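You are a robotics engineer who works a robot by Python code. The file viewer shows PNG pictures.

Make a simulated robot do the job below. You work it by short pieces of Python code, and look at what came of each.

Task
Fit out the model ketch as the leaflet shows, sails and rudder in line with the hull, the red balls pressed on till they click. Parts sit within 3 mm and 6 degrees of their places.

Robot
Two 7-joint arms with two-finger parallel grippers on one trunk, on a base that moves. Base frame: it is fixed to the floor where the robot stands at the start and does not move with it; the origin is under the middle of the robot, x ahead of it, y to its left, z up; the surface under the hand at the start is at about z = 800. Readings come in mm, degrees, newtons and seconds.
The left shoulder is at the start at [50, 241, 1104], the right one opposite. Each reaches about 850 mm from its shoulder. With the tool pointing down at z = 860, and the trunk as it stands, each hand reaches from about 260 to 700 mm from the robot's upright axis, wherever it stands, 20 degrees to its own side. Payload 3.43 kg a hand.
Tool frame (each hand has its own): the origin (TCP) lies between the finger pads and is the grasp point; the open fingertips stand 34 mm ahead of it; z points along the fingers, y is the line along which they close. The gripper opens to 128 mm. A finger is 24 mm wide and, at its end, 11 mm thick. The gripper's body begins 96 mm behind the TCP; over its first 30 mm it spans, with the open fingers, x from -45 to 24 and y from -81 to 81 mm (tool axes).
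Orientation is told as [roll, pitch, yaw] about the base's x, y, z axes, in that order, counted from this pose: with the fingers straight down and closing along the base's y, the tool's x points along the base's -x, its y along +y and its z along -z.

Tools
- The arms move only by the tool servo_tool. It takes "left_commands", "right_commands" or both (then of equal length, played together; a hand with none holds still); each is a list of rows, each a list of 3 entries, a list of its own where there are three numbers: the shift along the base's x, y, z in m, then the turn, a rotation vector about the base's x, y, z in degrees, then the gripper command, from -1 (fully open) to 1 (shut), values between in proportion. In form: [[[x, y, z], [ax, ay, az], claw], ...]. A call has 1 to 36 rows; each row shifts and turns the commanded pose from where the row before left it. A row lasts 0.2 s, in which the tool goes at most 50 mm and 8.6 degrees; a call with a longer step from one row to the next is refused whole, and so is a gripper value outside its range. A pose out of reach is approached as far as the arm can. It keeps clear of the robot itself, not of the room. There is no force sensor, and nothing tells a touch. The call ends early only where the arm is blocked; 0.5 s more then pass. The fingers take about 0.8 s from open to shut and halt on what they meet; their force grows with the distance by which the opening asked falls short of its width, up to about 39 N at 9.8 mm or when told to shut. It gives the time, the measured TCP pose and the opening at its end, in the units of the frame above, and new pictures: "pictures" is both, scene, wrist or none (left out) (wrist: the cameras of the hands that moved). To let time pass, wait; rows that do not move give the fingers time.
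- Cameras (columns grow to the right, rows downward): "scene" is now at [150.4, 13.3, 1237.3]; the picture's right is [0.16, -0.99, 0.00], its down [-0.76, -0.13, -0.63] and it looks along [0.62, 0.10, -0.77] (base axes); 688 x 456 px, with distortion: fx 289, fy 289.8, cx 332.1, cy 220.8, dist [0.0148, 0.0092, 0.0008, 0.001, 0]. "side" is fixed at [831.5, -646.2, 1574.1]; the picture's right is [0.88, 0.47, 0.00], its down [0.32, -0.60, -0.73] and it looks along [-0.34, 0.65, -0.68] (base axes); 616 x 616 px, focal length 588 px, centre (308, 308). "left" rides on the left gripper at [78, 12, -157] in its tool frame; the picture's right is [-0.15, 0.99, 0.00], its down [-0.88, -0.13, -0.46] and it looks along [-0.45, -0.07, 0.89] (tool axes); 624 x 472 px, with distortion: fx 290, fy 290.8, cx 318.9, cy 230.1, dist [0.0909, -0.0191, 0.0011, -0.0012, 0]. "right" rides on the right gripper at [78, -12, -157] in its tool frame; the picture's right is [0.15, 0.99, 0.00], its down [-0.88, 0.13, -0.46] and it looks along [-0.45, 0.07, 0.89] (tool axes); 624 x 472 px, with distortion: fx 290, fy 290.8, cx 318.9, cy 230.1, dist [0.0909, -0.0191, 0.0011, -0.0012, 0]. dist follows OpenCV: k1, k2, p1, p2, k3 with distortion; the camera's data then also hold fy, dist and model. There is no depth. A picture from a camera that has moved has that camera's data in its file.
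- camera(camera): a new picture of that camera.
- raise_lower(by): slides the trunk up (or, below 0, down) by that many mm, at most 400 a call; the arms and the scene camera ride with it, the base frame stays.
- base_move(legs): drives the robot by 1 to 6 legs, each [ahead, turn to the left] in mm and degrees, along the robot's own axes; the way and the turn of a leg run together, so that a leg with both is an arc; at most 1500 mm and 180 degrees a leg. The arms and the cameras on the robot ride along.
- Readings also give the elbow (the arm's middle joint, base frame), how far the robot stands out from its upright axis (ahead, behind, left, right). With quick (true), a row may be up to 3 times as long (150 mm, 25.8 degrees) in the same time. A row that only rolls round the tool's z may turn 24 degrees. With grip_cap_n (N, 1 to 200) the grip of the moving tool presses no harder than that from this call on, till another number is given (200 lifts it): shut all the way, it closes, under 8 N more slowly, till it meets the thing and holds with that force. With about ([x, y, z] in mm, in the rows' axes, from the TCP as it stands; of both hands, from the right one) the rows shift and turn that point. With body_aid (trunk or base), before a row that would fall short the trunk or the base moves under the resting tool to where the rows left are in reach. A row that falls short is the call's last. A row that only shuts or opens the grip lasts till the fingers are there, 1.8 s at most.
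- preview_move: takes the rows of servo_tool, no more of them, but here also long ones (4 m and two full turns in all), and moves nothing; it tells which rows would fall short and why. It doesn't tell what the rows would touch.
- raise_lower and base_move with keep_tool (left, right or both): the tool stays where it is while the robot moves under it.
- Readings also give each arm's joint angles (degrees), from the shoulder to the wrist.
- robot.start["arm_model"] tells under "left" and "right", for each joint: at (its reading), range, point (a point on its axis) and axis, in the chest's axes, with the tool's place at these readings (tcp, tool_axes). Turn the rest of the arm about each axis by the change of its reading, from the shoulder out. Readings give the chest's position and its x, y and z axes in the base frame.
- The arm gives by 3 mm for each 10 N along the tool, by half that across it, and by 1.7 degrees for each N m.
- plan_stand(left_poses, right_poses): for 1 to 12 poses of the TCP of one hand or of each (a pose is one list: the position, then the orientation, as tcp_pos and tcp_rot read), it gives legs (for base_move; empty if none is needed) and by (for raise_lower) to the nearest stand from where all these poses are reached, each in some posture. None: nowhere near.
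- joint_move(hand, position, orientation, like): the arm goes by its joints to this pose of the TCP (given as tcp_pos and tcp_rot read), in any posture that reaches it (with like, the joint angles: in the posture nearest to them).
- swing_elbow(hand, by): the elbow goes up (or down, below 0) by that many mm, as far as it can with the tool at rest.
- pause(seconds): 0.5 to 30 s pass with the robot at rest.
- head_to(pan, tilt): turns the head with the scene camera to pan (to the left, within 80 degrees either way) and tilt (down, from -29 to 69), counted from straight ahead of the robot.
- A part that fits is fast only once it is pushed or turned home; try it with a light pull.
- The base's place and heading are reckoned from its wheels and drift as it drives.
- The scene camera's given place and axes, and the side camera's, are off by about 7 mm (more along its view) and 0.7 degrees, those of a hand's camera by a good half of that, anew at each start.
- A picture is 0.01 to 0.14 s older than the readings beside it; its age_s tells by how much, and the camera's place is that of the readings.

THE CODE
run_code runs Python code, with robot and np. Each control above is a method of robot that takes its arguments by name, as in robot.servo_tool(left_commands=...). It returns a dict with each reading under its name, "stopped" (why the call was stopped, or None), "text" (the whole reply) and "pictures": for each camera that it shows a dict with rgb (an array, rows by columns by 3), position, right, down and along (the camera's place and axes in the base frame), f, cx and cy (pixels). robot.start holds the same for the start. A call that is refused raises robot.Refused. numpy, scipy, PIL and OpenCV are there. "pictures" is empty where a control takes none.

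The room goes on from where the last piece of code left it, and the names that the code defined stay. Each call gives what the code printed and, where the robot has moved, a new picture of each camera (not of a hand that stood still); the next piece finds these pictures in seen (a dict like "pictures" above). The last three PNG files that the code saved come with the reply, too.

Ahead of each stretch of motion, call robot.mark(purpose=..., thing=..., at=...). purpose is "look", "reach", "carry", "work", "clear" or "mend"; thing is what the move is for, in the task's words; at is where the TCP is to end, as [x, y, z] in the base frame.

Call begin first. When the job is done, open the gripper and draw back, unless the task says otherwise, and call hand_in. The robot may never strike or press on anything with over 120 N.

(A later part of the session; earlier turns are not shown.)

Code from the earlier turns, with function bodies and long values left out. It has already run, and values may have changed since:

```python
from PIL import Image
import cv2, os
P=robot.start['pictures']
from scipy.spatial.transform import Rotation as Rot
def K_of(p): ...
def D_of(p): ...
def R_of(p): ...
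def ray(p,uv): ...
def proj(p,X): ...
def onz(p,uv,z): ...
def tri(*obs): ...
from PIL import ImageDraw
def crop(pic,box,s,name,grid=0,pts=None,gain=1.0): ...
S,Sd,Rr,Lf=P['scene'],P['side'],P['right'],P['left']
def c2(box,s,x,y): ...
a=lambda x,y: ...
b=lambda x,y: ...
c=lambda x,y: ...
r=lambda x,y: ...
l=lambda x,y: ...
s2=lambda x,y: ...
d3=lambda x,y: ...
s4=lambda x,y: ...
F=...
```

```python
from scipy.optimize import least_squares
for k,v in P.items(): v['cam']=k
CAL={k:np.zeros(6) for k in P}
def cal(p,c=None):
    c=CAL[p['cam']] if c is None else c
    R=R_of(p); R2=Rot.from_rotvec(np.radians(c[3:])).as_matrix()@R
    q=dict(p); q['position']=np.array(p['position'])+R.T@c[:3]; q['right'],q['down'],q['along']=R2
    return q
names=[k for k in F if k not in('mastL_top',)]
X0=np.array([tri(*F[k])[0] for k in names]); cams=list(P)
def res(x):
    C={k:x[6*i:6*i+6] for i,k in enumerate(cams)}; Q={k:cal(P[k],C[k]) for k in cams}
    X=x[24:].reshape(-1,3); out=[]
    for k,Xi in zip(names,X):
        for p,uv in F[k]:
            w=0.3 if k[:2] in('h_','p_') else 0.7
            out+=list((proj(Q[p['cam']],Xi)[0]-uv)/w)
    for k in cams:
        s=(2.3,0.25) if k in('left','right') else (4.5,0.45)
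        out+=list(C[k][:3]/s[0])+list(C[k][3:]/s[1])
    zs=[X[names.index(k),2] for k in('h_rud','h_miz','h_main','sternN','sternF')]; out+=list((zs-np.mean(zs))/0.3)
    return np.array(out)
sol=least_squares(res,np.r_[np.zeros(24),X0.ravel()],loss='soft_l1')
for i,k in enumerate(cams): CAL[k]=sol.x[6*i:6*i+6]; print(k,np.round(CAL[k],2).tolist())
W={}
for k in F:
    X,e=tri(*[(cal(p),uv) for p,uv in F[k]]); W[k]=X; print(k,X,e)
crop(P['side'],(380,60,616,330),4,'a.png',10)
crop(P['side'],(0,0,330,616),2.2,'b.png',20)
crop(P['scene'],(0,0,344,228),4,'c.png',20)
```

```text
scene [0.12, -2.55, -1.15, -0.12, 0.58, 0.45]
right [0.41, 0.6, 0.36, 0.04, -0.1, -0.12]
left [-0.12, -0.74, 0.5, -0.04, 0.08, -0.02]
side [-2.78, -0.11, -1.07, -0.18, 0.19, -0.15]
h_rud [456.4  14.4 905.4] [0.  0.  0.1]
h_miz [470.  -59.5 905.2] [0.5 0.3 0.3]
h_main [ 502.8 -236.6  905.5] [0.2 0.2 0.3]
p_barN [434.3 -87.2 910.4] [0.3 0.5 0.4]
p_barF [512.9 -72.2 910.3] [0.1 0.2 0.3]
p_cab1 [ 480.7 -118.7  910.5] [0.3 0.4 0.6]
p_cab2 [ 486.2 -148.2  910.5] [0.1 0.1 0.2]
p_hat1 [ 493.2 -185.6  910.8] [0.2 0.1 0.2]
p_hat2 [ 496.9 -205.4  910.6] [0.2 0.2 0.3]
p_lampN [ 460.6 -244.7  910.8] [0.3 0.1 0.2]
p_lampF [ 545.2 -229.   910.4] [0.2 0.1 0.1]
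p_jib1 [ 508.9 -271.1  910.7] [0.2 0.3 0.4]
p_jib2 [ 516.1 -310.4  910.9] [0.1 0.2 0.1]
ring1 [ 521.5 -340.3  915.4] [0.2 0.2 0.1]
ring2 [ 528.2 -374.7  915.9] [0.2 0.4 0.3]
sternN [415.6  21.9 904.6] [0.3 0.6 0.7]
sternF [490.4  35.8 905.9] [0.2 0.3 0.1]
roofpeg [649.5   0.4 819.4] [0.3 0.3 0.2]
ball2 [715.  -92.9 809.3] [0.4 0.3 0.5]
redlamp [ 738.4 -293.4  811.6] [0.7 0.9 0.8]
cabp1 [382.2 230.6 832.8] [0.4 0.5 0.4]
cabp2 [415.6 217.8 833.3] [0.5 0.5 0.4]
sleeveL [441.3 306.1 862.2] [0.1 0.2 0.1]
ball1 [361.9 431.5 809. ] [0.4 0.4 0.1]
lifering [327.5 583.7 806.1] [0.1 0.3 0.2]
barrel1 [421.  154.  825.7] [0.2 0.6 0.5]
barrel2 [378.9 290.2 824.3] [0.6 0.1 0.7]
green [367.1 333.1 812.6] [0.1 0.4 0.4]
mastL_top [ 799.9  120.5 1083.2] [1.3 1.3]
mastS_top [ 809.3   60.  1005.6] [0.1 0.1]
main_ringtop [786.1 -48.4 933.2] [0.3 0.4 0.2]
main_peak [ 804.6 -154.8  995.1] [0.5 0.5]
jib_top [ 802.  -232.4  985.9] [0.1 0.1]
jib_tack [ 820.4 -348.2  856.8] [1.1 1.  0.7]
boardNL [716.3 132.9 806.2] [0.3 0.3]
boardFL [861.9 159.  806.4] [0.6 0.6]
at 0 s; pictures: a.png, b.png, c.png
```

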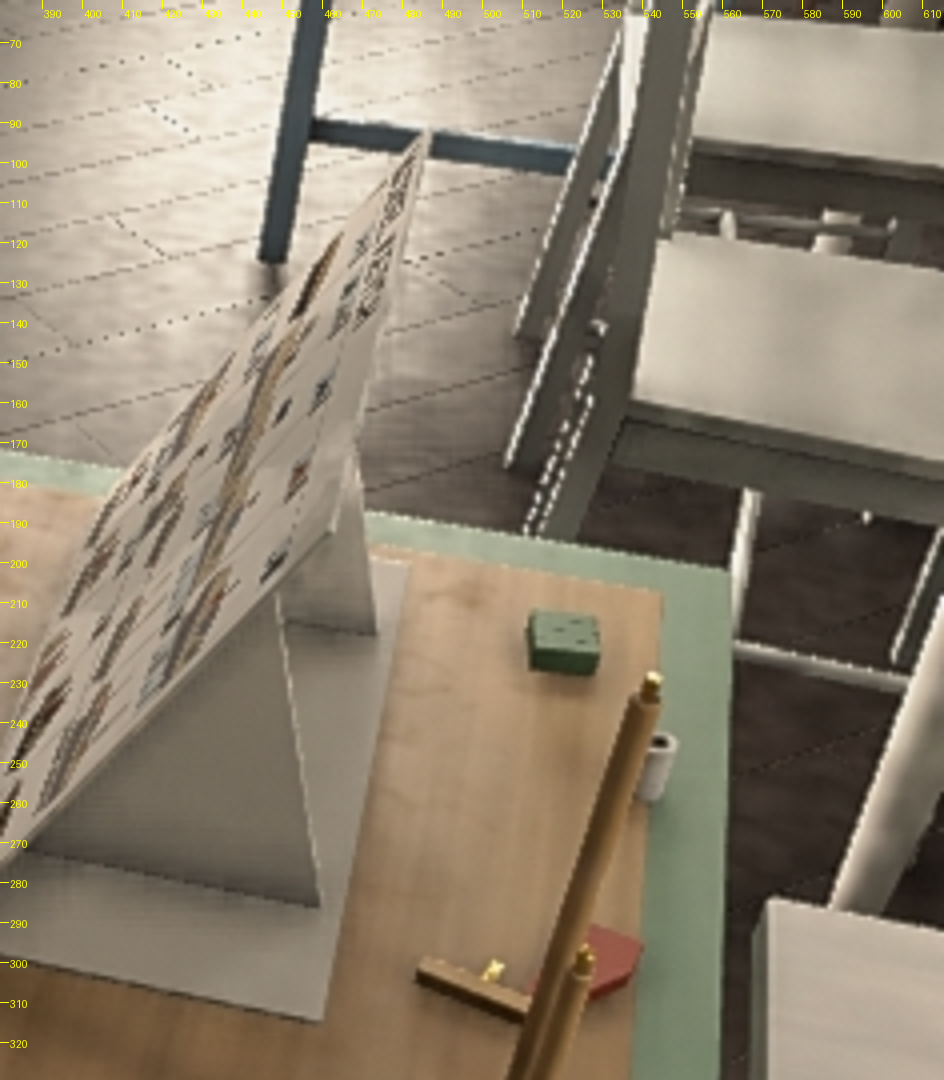

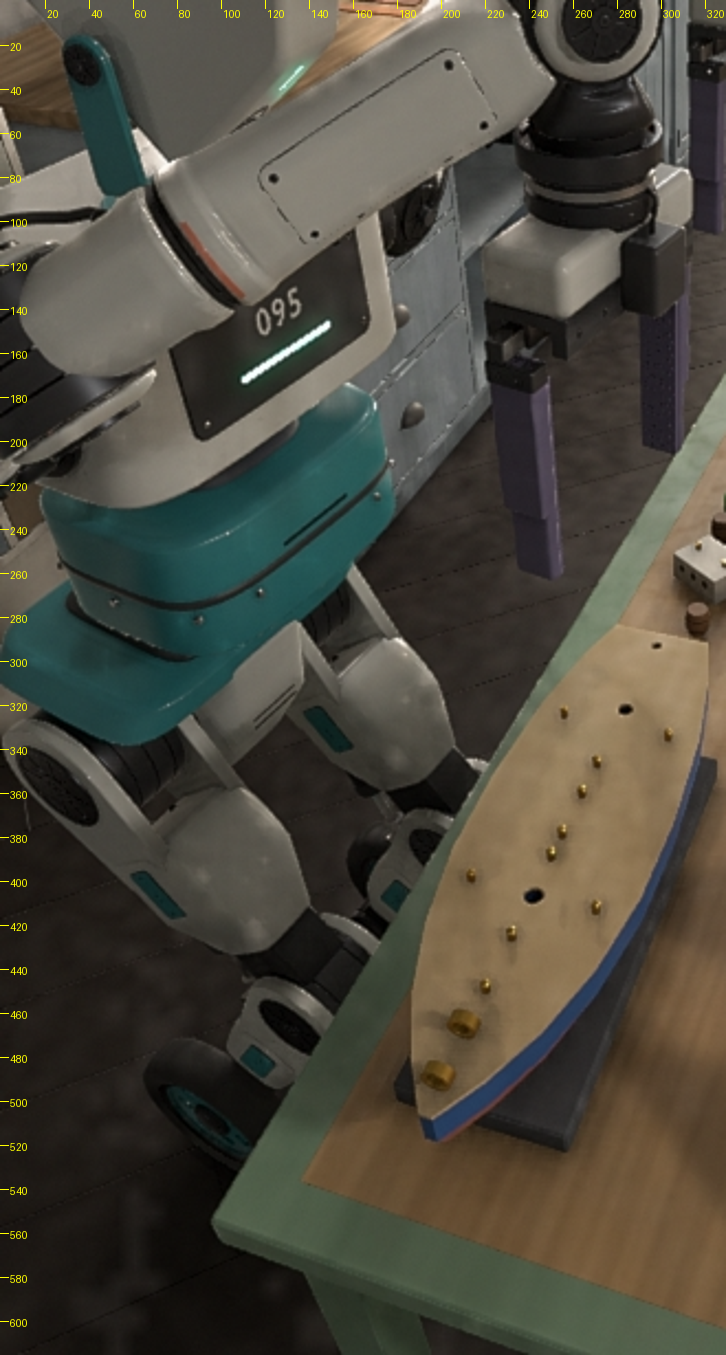

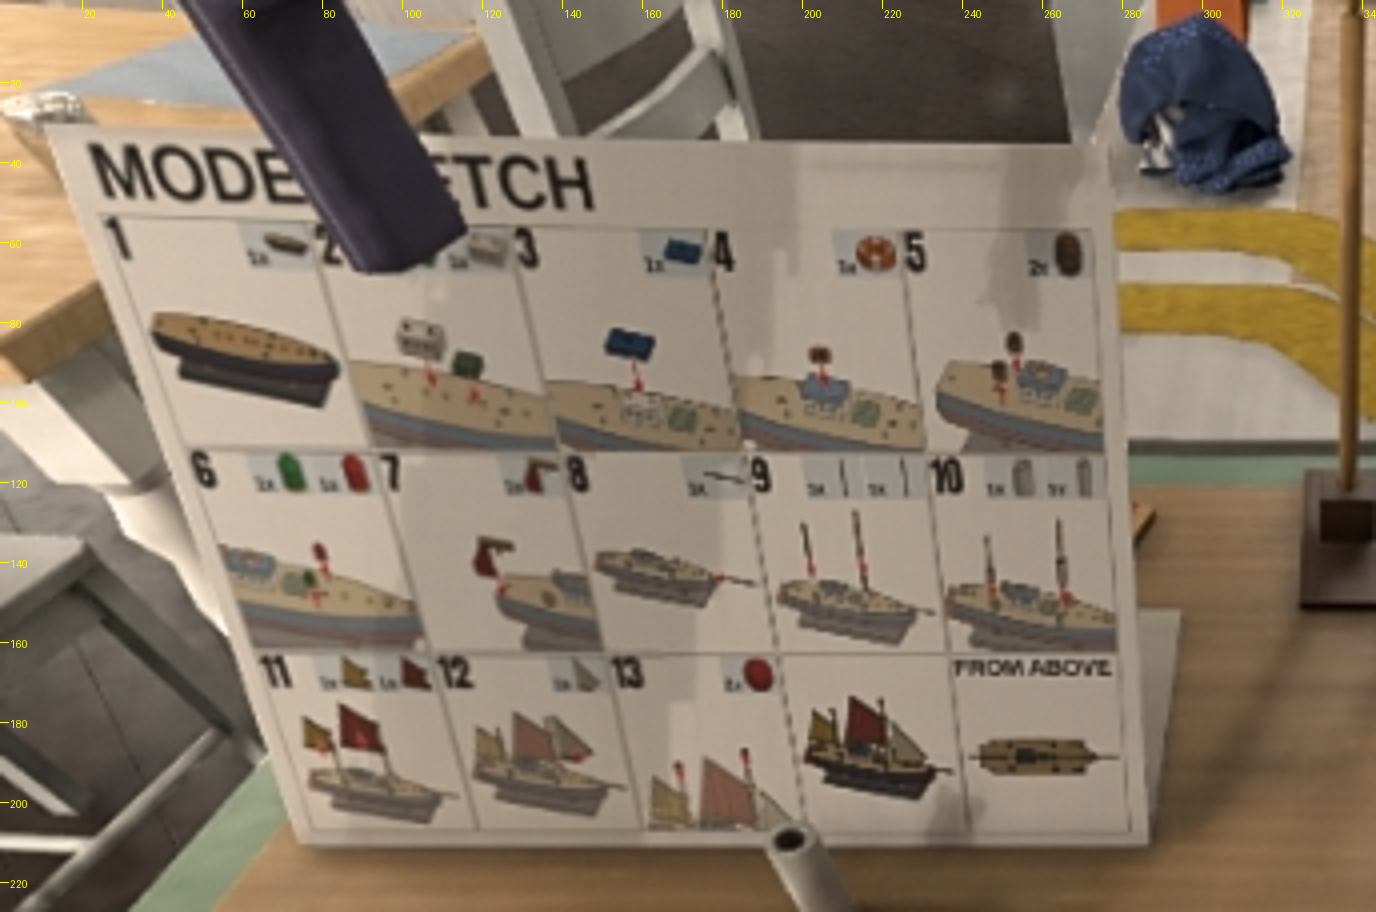

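```python
Sc,Sdc,Rc,Lc=[cal(P[k]) for k in('scene','side','right','left')]
e=lambda x,y:c2((380,60),4,x,y); f=lambda x,y:c2((0,0),4,x,y)
print('leaf TL',tri((Sdc,e(428,131)),(Sc,f(47,124))))
print('leaf TR',tri((Sdc,e(334,530)),(Sc,f(1110,146))))
print('leaf BR',tri((Sdc,b(402,740)),(Sc,f(1148,843)),(Lc,l(55,395))))
print('leaf BL',tri((Lc,l(1072,70)),(Sc,f(300,843))))
for k,uv,z in [('hatch',b(1270,315),818),('sleeveS bot',b(1388,540),801),('sleeveS top',b(1402,470),835),('rud1',b(1068,785),810),('rud2',b(1378,750),806),('pin',b(1175,782),806),('lf2',b(938,855),801),('lf3',b(1060,225),803),('tabNL',b(235,28),800),('tabFL',b(1503,233),800),('tabNR',(97,555),800)]: print(k,onz(Sdc,uv,z))
print(onz(Rc,(84,22),800),onz(Sc,(686,325),800),onz(Sc,(100,316),800))
# table legs at floor
for uv in [(197,387),(460,392)]: print('leg',onz(Sc,uv,0))
for pos in [[730,580,840],[806,453,850],[780,280,840],[800,120,900],[790,-50,930],[850,-150,900],[800,-270,880]]:
    h='left_poses' if pos[1]>100 else 'right_poses'
    for rot in ([0,0,10],[0,-25,10]):
        try: rr=robot.plan_stand(**{h:[pos+rot]}); print(pos,rot,rr['text'][:200].replace('\n',' | '))
        except Exception as ex: print(ex)
```

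```text
leaf TL (array([ 589.5,  609.1, 1062.8]), array([1.2, 1.2]))
leaf TR (array([ 663.2,  197.5, 1064. ]), array([0.5, 0.5]))
leaf BR (array([514.1, 171.5, 804.5]), array([0.7, 1.1, 0.9]))
leaf BL (array([439.9, 584.4, 806.4]), array([0.5, 0.5]))
hatch [729.4 563.9 818. ]
sleeveS bot [803.3 457.6 801. ]
sleeveS top [800.2 455.3 835. ]
rud1 [733.6 251.2 810. ]
rud2 [825.8 325.3 806. ]
pin [766.1 274.9 806. ]
lf2 [702.5 205.3 801. ]
lf3 [630.3 615.5 803. ]
tabNL [233.2 608.6 800. ]
tabFL [802.2 703.  800. ]
tabNR [ 412.9 -470.3  800. ]
[ 411.2 -467.6  800. ] [ 403.7 -466.4  800. ] [259.5 396.8 800. ]
leg [273.8 554.4   0. ]
leg [ 430.7 -413.8    0. ]
[730, 580, 840] [0, 0, 10] legs: [[0.0, 76.0], [309.2, 0.0], [0.0, -106.0]] | by: -100.0
[730, 580, 840] [0, -25, 10] legs: [[0.0, 45.0], [212.1, 0.0], [0.0, -45.0]] | by: 0.0
[806, 453, 850] [0, 0, 10] legs: [[0.0, 71.6], [237.2, 0.0], [0.0, -131.6]] | by: 0.0
[806, 453, 850] [0, -25, 10] legs: [[0.0, 63.4], [167.7, 0.0], [0.0, -93.4]] | by: 0.0
[780, 280, 840] [0, 0, 10] legs: [[0.0, 45.0], [106.1, 0.0], [0.0, -105.0]] | by: 0.0
[780, 280, 840] [0, -25, 10] legs: [[150.0, 0.0]] | by: 0.0
[800, 120, 900] [0, 0, 10] legs: [[75.0, 0.0], [0.0, -60.0]] | by: 0.0
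[800, 120, 900] [0, -25, 10] legs: [[0.0, -26.6], [167.7, 0.0], [0.0, 11.6]] | by: 0.0
[790, -50, 930] [0, 0, 10] legs: [[150.0, 0.0], [0.0, 30.0]] | by: 0.0
[790, -50, 930] [0, -25, 10] legs: [[150.0, 0.0], [0.0, 15.0]] | by: 0.0
[850, -150, 900] [0, 0, 10] legs: [[0.0, -56.3], [270.4, 0.0], [0.0, 116.3]] | by: 0.0
[850, -150, 900] [0, -25, 10] legs: [[0.0, 26.6], [167.7, 0.0], [0.0, -11.6]] | by: 0.0
[800, -270, 880] [0, 0, 10] legs: [[0.0, -26.6], [167.7, 0.0], [0.0, 56.6]] | by: 0.0
[800, -270, 880] [0, -25, 10] legs: [[150.0, 0.0], [0.0, 15.0]] | by: 0.0
at 0 s; pictures: scene, side
```

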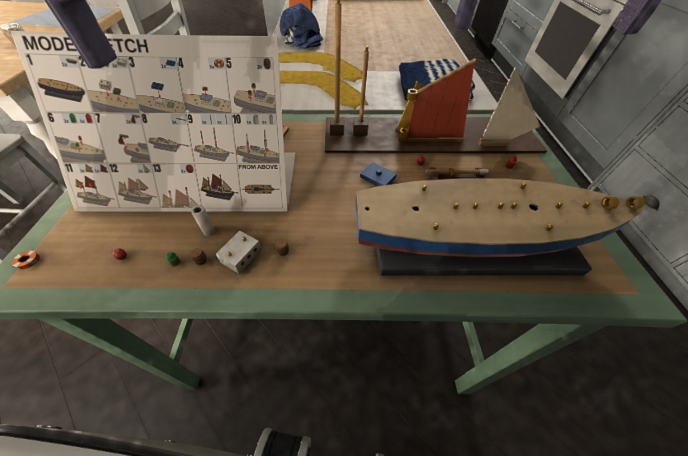

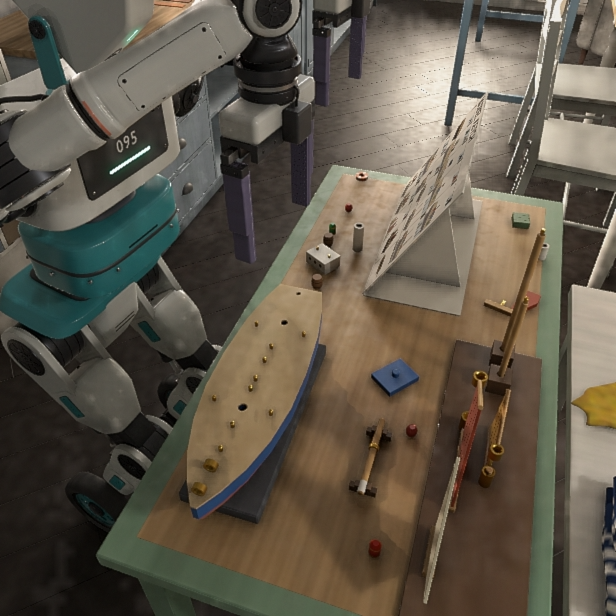

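```python
crop(P['side'],(0,60,260,340),4.5,'a.png',10,gain=1.4)
crop(P['side'],(20,290,260,560),4.5,'b.png',10,gain=1.8)
crop(P['left'],(0,0,320,120),4.5,'c.png',10,gain=1.8)
```

```text
at 0 s; pictures: a.png, b.png, c.png
```

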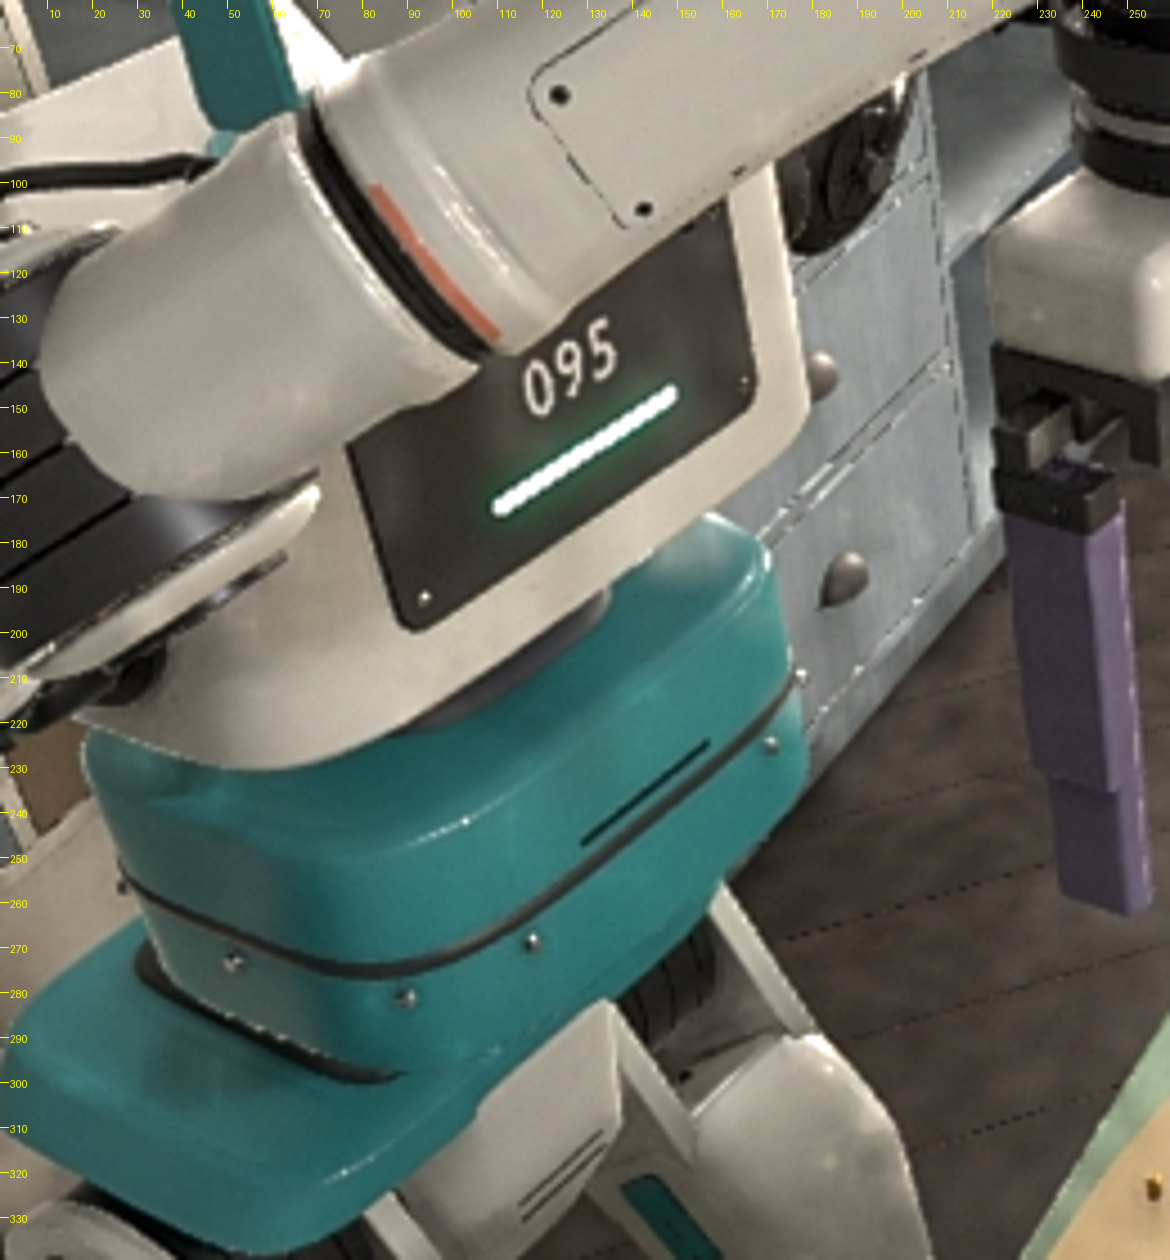

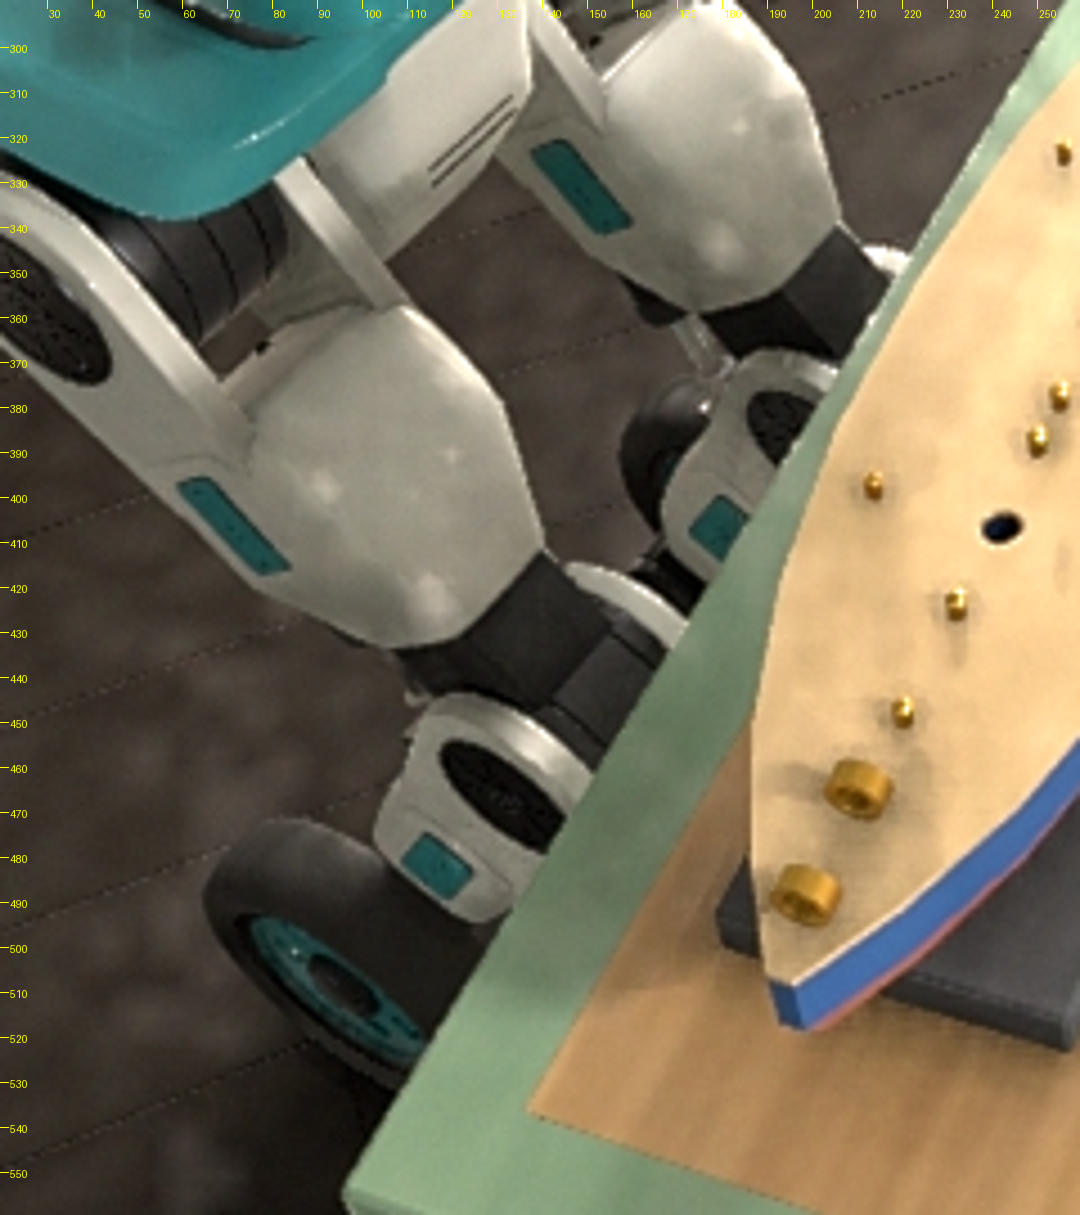

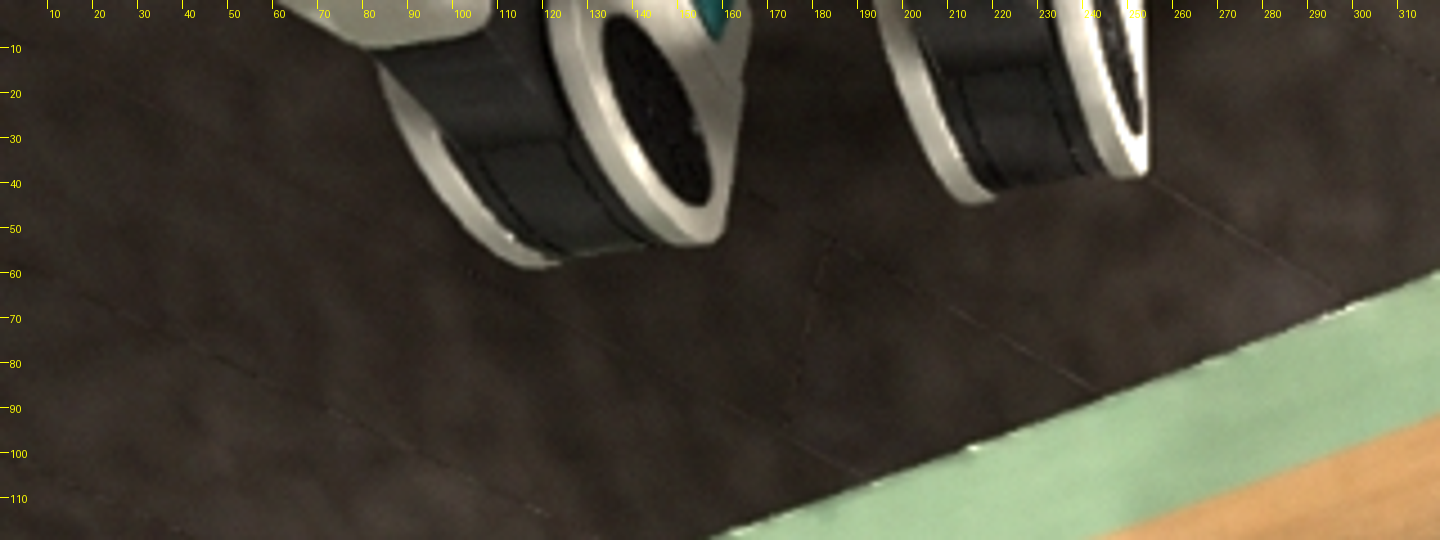

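```python
def sym(p,uv1,uv2,y0=-0.7):
    o1,d1=ray(p,uv1);o2,d2=ray(p,uv2); M=np.array([1,-1,1.]); o2=(o2-[0,y0,0])*M+[0,y0,0]; d2=d2*M
    t=np.linalg.lstsq(np.c_[d1,-d2],o2-o1,rcond=None)[0]; return o1+t[0]*d1, np.linalg.norm(o1+t[0]*d1-o2-t[1]*d2)
g=lambda x,y:c2((0,60),4.5,x,y); h=lambda x,y:c2((20,290),4.5,x,y)
print('front bolts',sym(Sdc,g(532,942),g(771,744)))
print('corner bolts',sym(Sdc,g(406,997),g(799,677)))
print('screen',sym(Sdc,g(424,598),g(744,382)))
o,d=ray(Sdc,g(645,793)); print('slot mid',o+d*(-0.7-o[1])/d[1])
o,d=ray(Sdc,h(470,140)); print('lower front mid',o+d*(-0.7-o[1])/d[1])
print('knee R top?',tri((Sdc,h(565,705)),(Lc,c2((0,0),4.5,478,148))))
AM=robot.start['arm_model']
def fk(side,q):
    m=AM[side]; R=np.eye(3); t=np.zeros(3); pts=[]
    for i in range(7):
        p=np.array(m['point'][i]); ax=np.array(m['axis'][i]); ax=ax/np.linalg.norm(ax)
        pts.append(R@p+t)
        Ri=Rot.from_rotvec(ax*np.radians(q[i]-m['at'][i])).as_matrix()
        t=R@(p-Ri@p)+t; R=R@Ri
    return R@np.array(m['tcp'])+t, R@np.array(m['tool_axes']).T, np.array(pts)
print(fk('left',AM['left']['at']))
print(fk('left',[0,0,0,0,0,0,0])); print(fk('right',[0,0,0,0,0,0,0]))
```

```text
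front bolts (array([135.9, -78.4, 905.4]), np.float64(0.13175574224276815))
corner bolts (array([ 114.4, -127.2,  904.6]), np.float64(0.5982153410217012))
screen (array([ 146.8,  -91.2, 1074.9]), np.float64(0.1157692693716073))
slot mid [135.3  -0.7 928.7]
lower front mid [ 12.8  -0.7 653.3]
knee R top? (array([ 145.3, -152.9,  452.6]), array([3., 3.]))
(array([377.3, 324. ,  60.9]), array([[-1.,  0.,  0.],
       [ 0.,  1., -0.],
       [ 0., -0., -1.]]), array([[ 50. , 176.8,   0. ],
       [ 50. , 241.2,   0. ],
       [ 64.2, 306.2,  64.9],
       [114.7, 449.4, 221.2],
       [201.4, 418.5, 255.1],
       [377.3, 324.1, 296.9],
       [377.3, 324.1, 241.9]]))
(array([  50.1,  241.2, -845.9]), array([[-1.,  0.,  0.],
       [ 0.,  1., -0.],
       [-0., -0., -1.]]), array([[  50. ,  176.8,    0. ],
       [  50. ,  241.2,    0. ],
       [  50. ,  241.2,  -92.9],
       [  70.1,  241.2, -309.9],
       [  50. ,  241.2, -406. ],
       [  50.1,  241.3, -609.9],
       [  50.1,  241.3, -664.9]]))
(array([  50. , -241.1, -846. ]), array([[-1., -0.,  0.],
       [-0.,  1.,  0.],
       [-0.,  0., -1.]]), array([[  50. , -176.7,    0. ],
       [  50. , -241.1,    0. ],
       [  50. , -241.1,  -93. ],
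       [  69.9, -241.1, -310. ],
       [  49.9, -241.1, -406. ],
       [  49.9, -241.1, -610. ],
       [  50. , -241.1, -665. ]]))
at 0 s; pictures: none, as the robot has not moved
```

```python
R0=np.diag([-1.,1,-1])
def Rtool(rpy): return Rot.from_euler('xyz',rpy,degrees=True).as_matrix()@R0
def rpy_of(R): return Rot.from_matrix(R@R0.T).as_euler('xyz',degrees=True)
st=robot.start
ims=[]
for side in('left','right'):
    T=np.array(st[side+'_tcp_pos']);R=Rtool(st[side+'_tcp_rot']);p=P[side]
    print(side,R.T@(p['position']-T),np.round(R_of(p)@R,4).tolist())
    pts=[T+R@[x,y,z] for x in(-12,12) for y in(-64,64) for z in (34,0,-34)]
    uv=proj(p,pts)
    crop(p,(130,150,500,320),4.2,side+'.png',10,uv,gain=1.5)
crop(P['side'],(200,60,380,280),5,'c.png',10,gain=1.6)
```

```text
left [  78.8   11.9 -155.8] [[-0.1444, 0.9895, 0.0008], [-0.8806, -0.1282, -0.4561], [-0.4512, -0.0666, 0.8899]]
right [  79.1  -11.8 -156.7] [[0.1446, 0.9895, 0.0001], [-0.8804, 0.1287, -0.4566], [-0.4518, 0.0659, 0.8897]]
at 0 s; pictures: left.png, right.png, c.png
```

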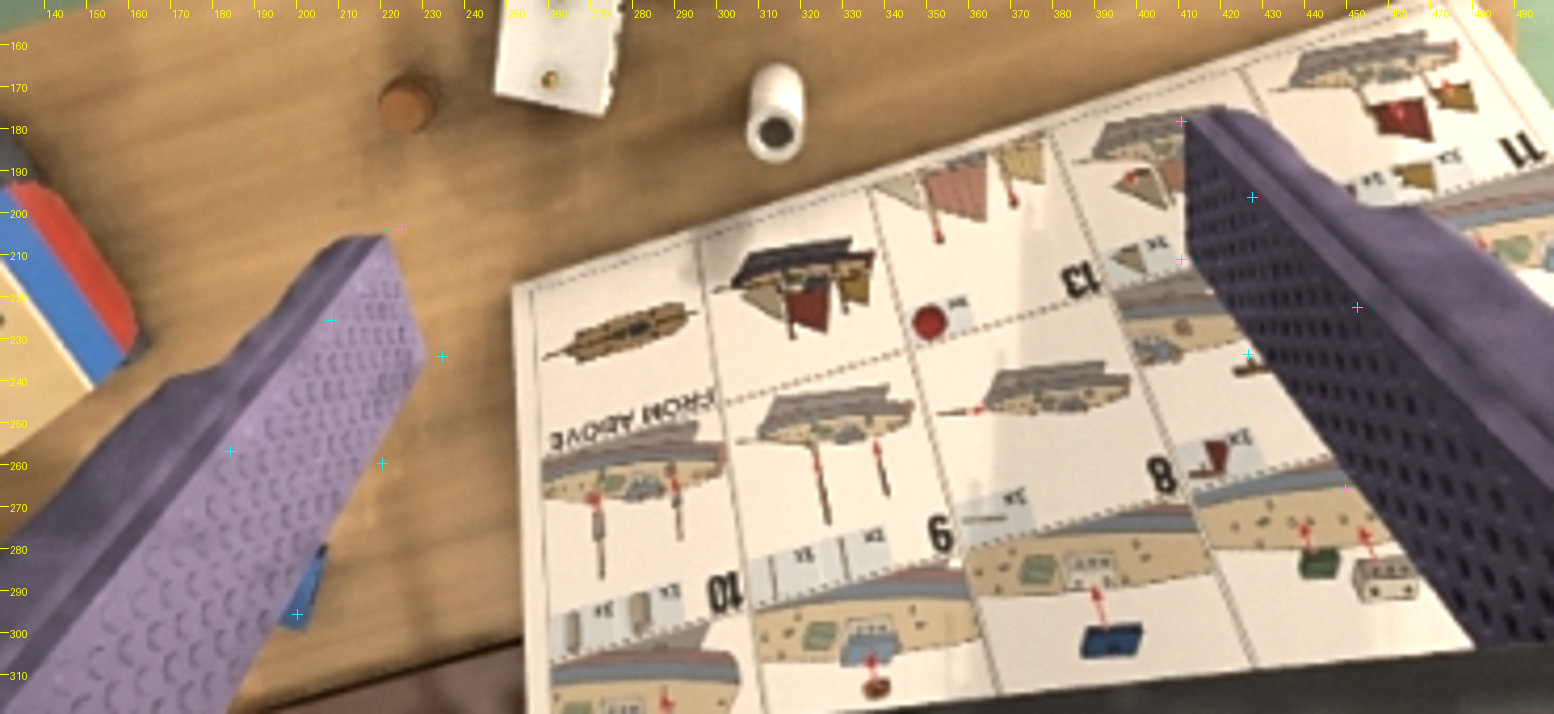

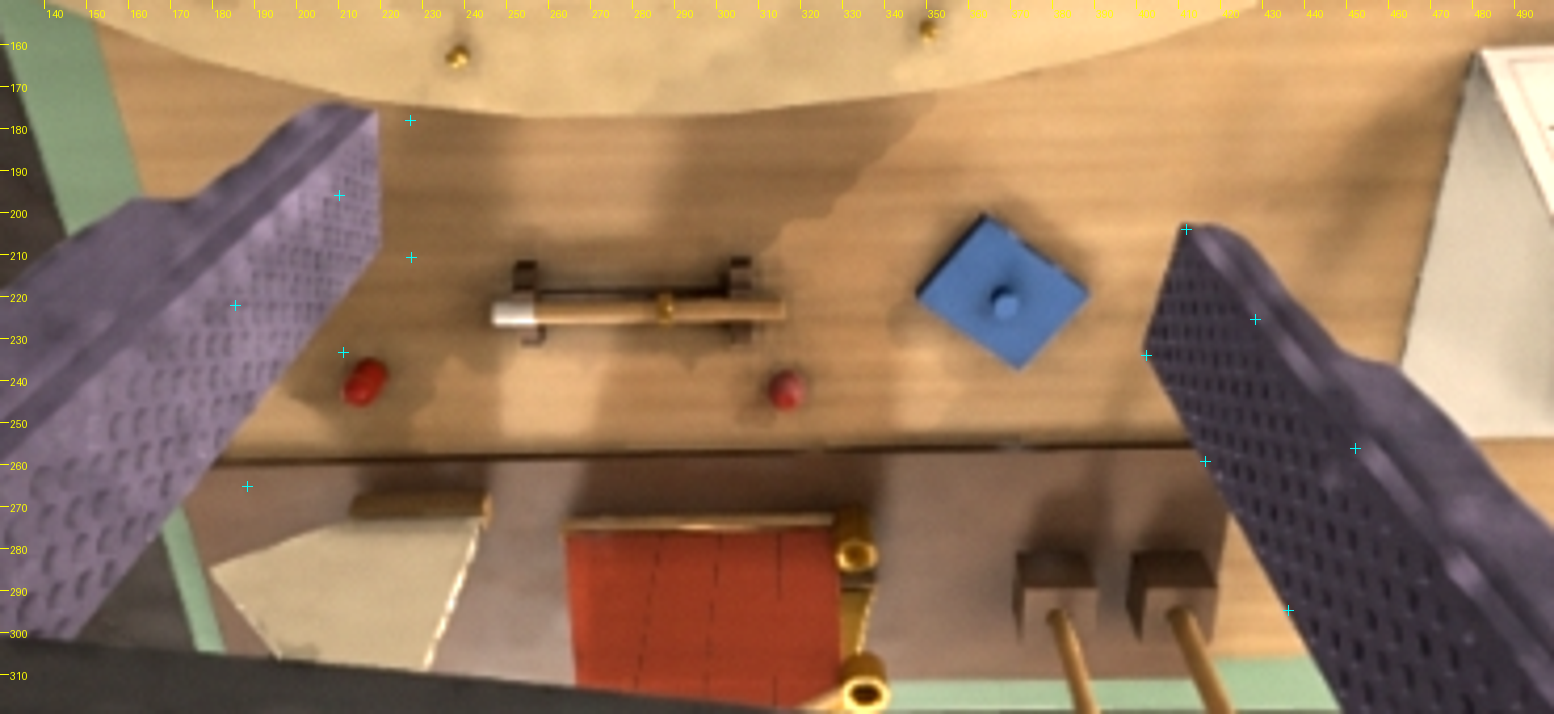

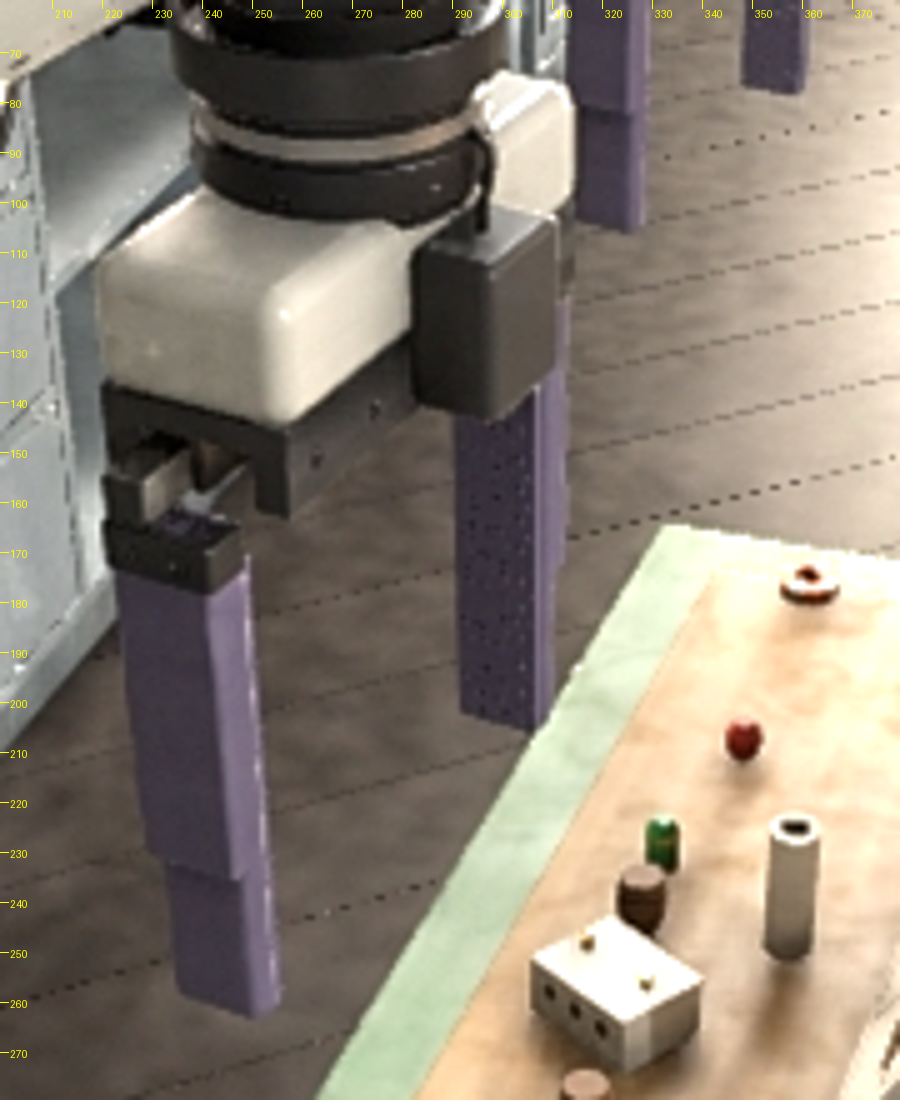

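```python
PHI=10.15
def Rz(a): return Rot.from_euler('z',a,degrees=True).as_matrix()
def T2B(p): return Rz(PHI)@np.array(p,float)
def B2T(p): return Rz(-PHI)@np.array(p,float)
for k in W: print(k,B2T(W[k]))
def ik(side,pos,R,q0,elbow=None):
    rg=np.array(AM[side]['range'])
    def f(q):
        p,Rq,pts=fk(side,q)
        r=list(p-pos)+list(Rot.from_matrix(Rq@R.T).as_rotvec()*300)
        r+=list((q-q0)*0.002)
        if elbow is not None: r.append((pts[3][2]-elbow)*0.01)
        return np.array(r)
    s=least_squares(f,np.clip(q0,rg[:,0]+1,rg[:,1]-1),bounds=(rg[:,0],rg[:,1]),max_nfev=60)
    return s.x,np.linalg.norm(s.fun[:6])
def shoulder(u0,v0,hd,side,z=1230):
    return np.array([u0,v0,z])+Rz(hd)@[50,241 if side=='left' else -241,0]
for (u0,v0,hd) in [(150,0,-25),(170,0,-25),(180,30,-20),(200,50,-10),(200,100,0),(160,60,-25),(170,50,-30),(150,50,-40)]:
    s=shoulder(u0,v0,hd,'left'); out=[]
    for w in [(816,429,1073),(867,310,1085),(810,135,1072),(424,518,1072),(441,79,1075),(411,-321,1180)]:
        out.append(round(np.linalg.norm(s-w)))
    # chest corner reach
    cc=max((Rz(hd)@[x,y,0])[0]+u0 for x,y in[(147,100),(147,-100),(115,140),(115,-140)])
    print((u0,v0,hd),s,out,round(cc))
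```

```text
h_rud [451.8 -66.3 905.4]
h_miz [ 452.1 -141.4  905.2]
h_main [ 453.2 -321.5  905.5]
p_barN [ 412.1 -162.3  910.4]
p_barF [ 492.1 -161.5  910.3]
p_cab1 [ 452.3 -201.5  910.5]
p_cab2 [ 452.5 -231.6  910.5]
p_hat1 [ 452.8 -269.6  910.8]
p_hat2 [ 452.9 -289.8  910.6]
p_lampN [ 410.2 -322.   910.8]
p_lampF [ 496.3 -321.5  910.4]
p_jib1 [ 453.2 -356.5  910.7]
p_jib2 [ 453.3 -396.5  910.9]
ring1 [ 453.3 -426.9  915.4]
ring2 [ 453.9 -461.9  915.9]
sternN [413.  -51.7 904.6]
sternF [489.1 -51.2 905.9]
roofpeg [ 639.4 -114.   819.4]
ball2 [ 687.4 -217.5  809.3]
redlamp [ 675.1 -418.9  811.6]
cabp1 [416.8 159.6 832.8]
cabp2 [447.5 141.2 833.3]
sleeveL [488.3 223.6 862.2]
ball1 [432.3 361.  809. ]
lifering [425.2 516.9 806.1]
barrel1 [441.5  77.4 825.7]
barrel2 [424.1 218.9 824.3]
green [420.  263.2 812.6]
mastL_top [ 808.6  -22.3 1083.2]
mastS_top [ 807.2  -83.5 1005.6]
main_ringtop [ 765.3 -186.1  933.2]
main_peak [ 764.8 -294.2  995.1]
jib_top [ 748.5 -370.1  985.9]
jib_tack [ 746.2 -487.4  856.8]
boardNL [728.5   4.6 806.2]
boardFL [876.4   4.6 806.4]
(150, 0, -25) [ 297.2  197.3 1230. ] [590, 599, 540, 379, 242, 533] 325
(170, 0, -25) [ 317.2  197.3 1230. ] [572, 580, 521, 373, 231, 529] 345
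(180, 30, -20) [ 309.4  239.4 1230. ] [563, 580, 535, 340, 259, 572] 352
(200, 50, -10) [ 291.1  278.7 1230. ] [568, 595, 561, 316, 294, 614] 362
(200, 100, 0) [ 250.  341. 1230.] [594, 635, 617, 294, 359, 683] 347
(160, 60, -25) [ 307.2  257.3 1230. ] [560, 581, 541, 326, 272, 590] 335
(170, 50, -30) [ 333.8  233.7 1230. ] [543, 558, 511, 338, 244, 562] 347
(150, 50, -40) [ 343.2  202.5 1230. ] [547, 554, 497, 362, 221, 530] 328
at 0 s; pictures: none, as the robot has not moved
```

```python
def Rt(yaw,tilt=0):
    # tool in table frame: fingers down, leaning by tilt so that they point along heading yaw; camera behind
    return Rz(yaw)@Rot.from_euler('y',-tilt,degrees=True).as_matrix()@R0
def feas(stand,side,p,R,dz=126):
    u0,v0,hd=stand
    pr=Rz(-hd)@(np.array(p,float)-[u0,v0,dz]); Rr_=Rz(-hd)@R
    rr=robot.plan_stand(**{side+'_poses':[list(map(float,np.r_[pr,rpy_of(Rr_)]))]})
    return ('ok' if (rr.get('legs')==[] and rr.get('by')==0) else str((rr.get('legs'),rr.get('by'))))
KP=[('cabin','left',(432,150,838),Rt(-31)),('cabinP','left',(452,-216,945),Rt(-90)),('hatch','left',(816,429,837),Rt(0)),('hatchP','left',(452,-280,945),Rt(-90)),
('ring','left',(425,517,836),Rt(0)),('bar1','left',(441,77,838),Rt(-60)),('bar2','left',(424,219,838),Rt(0)),('barNP','left',(412,-162,945),Rt(-60)),('greenP','left',(410,-322,945),Rt(-70)),
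('slS','left',(867,310,850),Rt(0,10)),('slL','left',(488,224,860),Rt(-80,40)),('slLP','left',(453,-321,1210),Rt(-60,40)),('slLP2','left',(453,-321,965),Rt(-60,40)),('slSP2','left',(452,-141,950),Rt(-70,35)),
('roof','right',(639,-114,836),Rt(45)),('roofP','right',(452,-216,968),Rt(0)),('redl','right',(675,-419,838),Rt(-20,15)),('bows','right',(650,-320,845),Rt(90)),('bowsP','right',(453,-520,945),Rt(90)),
('mastL','right',(808,-22,880),Rt(10,45)),('mastLP','right',(453,-321,980),Rt(20,45)),('mastSP','right',(452,-141,980),Rt(60,45)),('rudP','right',(452,-60,945),Rt(90))]
for stand in [(160,60,-25),(150,60,-28)]:
    print(stand)
    for n,s,p,R in KP: print('  ',n,feas(stand,s,p,R))
```

```text
(160, 60, -25)
   cabin ok
   cabinP ([[0.0, -90.0], [75.0, 0.0], [0.0, 90.0]], 0.0)
   hatch ([[0.0, 45.0], [106.1, 0.0], [0.0, -45.0]], 0.0)
   hatchP ([[0.0, -45.0], [106.1, 0.0], [0.0, 45.0]], 0.0)
   ring ok
   bar1 ok
   bar2 ([], 100.0)
   barNP ok
   greenP ([[0.0, -45.0], [106.1, 0.0], [0.0, 45.0]], 0.0)
   slS ([[75.0, 0.0]], 0.0)
   slL ok
   slLP ok
   slLP2 ok
   slSP2 ok
   roof ([[0.0, 45.0], [106.1, 0.0], [0.0, -45.0]], 0.0)
   roofP ok
   redl ([[75.0, 0.0]], -100.0)
   bows ([[150.0, 0.0]], 0.0)
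   bowsP ok
   mastL ([[0.0, 45.0], [106.1, 0.0], [0.0, -45.0]], 0.0)
   mastLP ok
   mastSP ok
   rudP ok
(150, 60, -28)
   cabin ([], 100.0)
   cabinP ok
   hatch ([[0.0, 45.0], [106.1, 0.0], [0.0, -45.0]], 0.0)
   hatchP ([[0.0, -45.0], [106.1, 0.0], [0.0, 45.0]], 0.0)
   ring ok
   bar1 ok
   bar2 ([], 100.0)
   barNP ok
   greenP ([[0.0, -45.0], [106.1, 0.0], [0.0, 45.0]], 0.0)
   slS ([[75.0, 0.0]], 0.0)
   slL ok
   slLP ok
   slLP2 ok
   slSP2 ok
   roof ([[0.0, 45.0], [106.1, 0.0], [0.0, -45.0]], 0.0)
   roofP ok
   redl ([[150.0, 0.0]], 0.0)
   bows ([[150.0, 0.0]], 0.0)
   bowsP ([[75.0, 0.0]], 0.0)
   mastL ([[0.0, 45.0], [106.1, 0.0], [0.0, -45.0]], -100.0)
   mastLP ok
   mastSP ok
   rudP ok
at 0 s; pictures: scene, side
```

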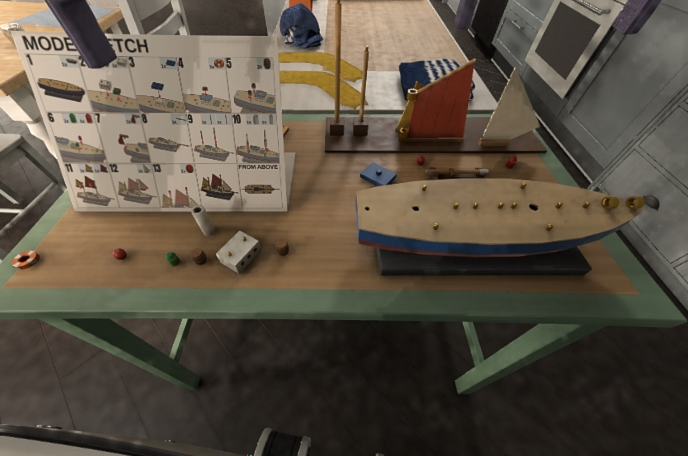

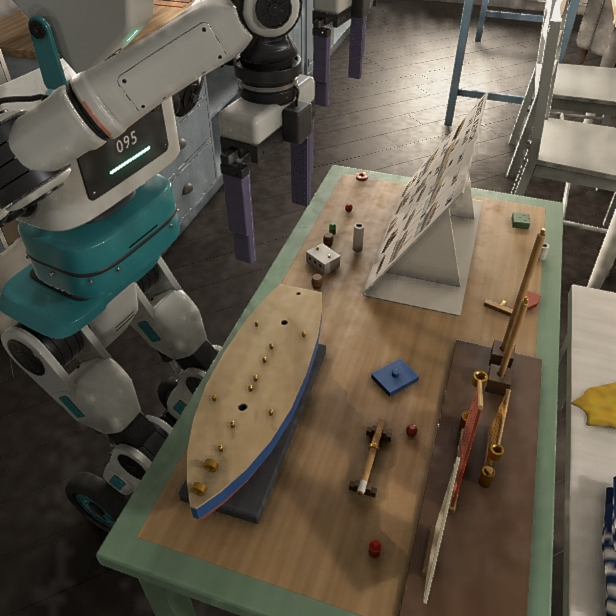

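```python
def prev(stand,side,wps,dz=126,verbose=False):
    u0,v0,hd=stand
    p0=np.array(st[side+'_tcp_pos']);Rp=Rtool(st[side+'_tcp_rot']);rows=[]
    for p,R in wps:
        pr=Rz(-hd)@(np.array(p,float)-[u0,v0,dz]); Rq=Rz(-hd)@R
        rows.append([list((pr-p0)/1000),list(Rot.from_matrix(Rq@Rp.T).as_rotvec(degrees=True)),-1]); p0,Rp=pr,Rq
    rr=robot.preview_move(**{side+'_commands':rows})
    return rr
rr=prev((160,60,-25),'left',[((816,429,1100),Rt(0)),((816,429,837),Rt(0))]); print(rr.keys()); print(rr['text'])
for n,s,p,R in KP:
    rr=prev((160,60,-25),s,[(p,R)]); print(n,rr['text'][:400].replace('\n',' | '))
```

```text
dict_keys(['stopped', 'text', 'left hand would fall short', 'pictures'])
left hand would fall short: row 2 (row 2: joint 1 at its end (1 is at the shoulder); short by 31.0 mm and 0.0 degrees; another posture of the arm reaches the last pose; with body_aid the robot looks for a place from which the rows are in reach)
cabin left hand would fall short: row 1 (row 1: joint 4 at its end (1 is at the shoulder); short by 199.0 mm and 2.0 degrees; the last pose is in reach with the trunk moved by 50.0 mm; with body_aid the robot looks for a place from which the rows are in reach)
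cabinP left hand would fall short: row 1 (row 1: joint 1, 2 at its end (1 is at the shoulder); short by 289.0 mm and 33.0 degrees; another posture of the arm reaches the last pose; with body_aid the robot looks for a place from which the rows are in reach)
hatch left hand would fall short: row 1 (row 1: joint 1 at its end (1 is at the shoulder); short by 25.0 mm and 1.0 degrees; another posture of the arm reaches the last pose; with body_aid the robot looks for a place from which the rows are in reach)
hatchP left hand would fall short: row 1 (row 1: joint 1, 2 at its end (1 is at the shoulder); short by 354.0 mm and 37.0 degrees; no clear posture reaches the last pose from here; it does with the tool turned by [-5.0, -14.0, 0.0] degrees about the base axes; with body_aid the robot looks for a place from which the rows are in reach)
ring every row is in reach
bar1 left hand would fall short: row 1 (row 1: joint 1, 2 at its end (1 is at the shoulder); short by 76.0 mm and 5.0 degrees; another posture of the arm reaches the last pose; with body_aid the robot looks for a place from which the rows are in reach)
bar2 left hand would fall short: row 1 (row 1: joint 4 at its end (1 is at the shoulder); short by 229.0 mm and 11.0 degrees; the last pose is in reach with the trunk moved by 50.0 mm; with body_aid the robot looks for a place from which the rows are in reach)
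barNP left hand would fall short: row 1 (row 1: joint 1, 2 at its end (1 is at the shoulder); short by 247.0 mm and 16.0 degrees; another posture of the arm reaches the last pose; with body_aid the robot looks for a place from which the rows are in reach)
greenP left hand would fall short: row 1 (row 1: joint 2 at its end (1 is at the shoulder); short by 408.0 mm and 28.0 degrees; no clear posture reaches the last pose from here; it does with the tool turned by [-21.0, -21.0, 0.0] degrees about the base axes; with body_aid the robot looks for a place from which the rows are in reach)
slS left hand would fall short: row 1 (row 1: joint 1 at its end (1 is at the shoulder); short by 24.0 mm and 1.0 degrees; another posture of the arm reaches the last pose; with body_aid the robot looks for a place from which the rows are in reach)
slL left hand would fall short: row 1 (row 1: joint 4 at its end (1 is at the shoulder); short by 217.0 mm and 32.0 degrees; another posture of the arm reaches the last pose; with body_aid the robot looks for a place from which the rows are in reach)
slLP left hand would fall short: row 1 (row 1: joint 2 at its end (1 is at the shoulder); short by 302.0 mm and 28.0 degrees; another posture of the arm reaches the last pose; with body_aid the robot looks for a place from which the rows are in reach)
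slLP2 left hand would fall short: row 1 (row 1: joint 1, 2 at its end (1 is at the shoulder); short by 328.0 mm and 27.0 degrees; another posture of the arm reaches the last pose; with body_aid the robot looks for a place from which the rows are in reach)
slSP2 left hand would fall short: row 1 (row 1: joint 1, 2 at its end (1 is at the shoulder); short by 134.0 mm and 14.0 degrees; another posture of the arm reaches the last pose; with body_aid the robot looks for a place from which the rows are in reach)
roof right hand would fall short: row 1 (row 1: joint 7 at its end (1 is at the shoulder); short by 91.0 mm and 13.0 degrees; another posture of the arm reaches the last pose; with body_aid the robot looks for a place from which the rows are in reach)
roofP every row is in reach
redl every row is in reach
bows right hand would fall short: row 1 (row 1: joint 7 at its end (1 is at the shoulder); short by 289.0 mm and 72.0 degrees; another posture of the arm reaches the last pose; with body_aid the robot looks for a place from which the rows are in reach)
bowsP right hand would fall short: row 1 (row 1: joint 6, 7 at its end (1 is at the shoulder); short by 290.0 mm and 74.0 degrees; another posture of the arm reaches the last pose; with body_aid the robot looks for a place from which the rows are in reach)
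mastL every row is in reach
mastLP every row is in reach
mastSP right hand would fall short: row 1 (row 1: joint 7 at its end (1 is at the shoulder); short by 75.0 mm and 20.0 degrees; another posture of the arm reaches the last pose; with body_aid the robot looks for a place from which the rows are in reach)
rudP right hand would fall short: row 1 (row 1: joint 7 at its end (1 is at the shoulder); short by 111.0 mm and 32.0 degrees; another posture of the arm reaches the last pose; with body_aid the robot looks for a place from which the rows are in reach)
at 0 s; pictures: scene, side
```

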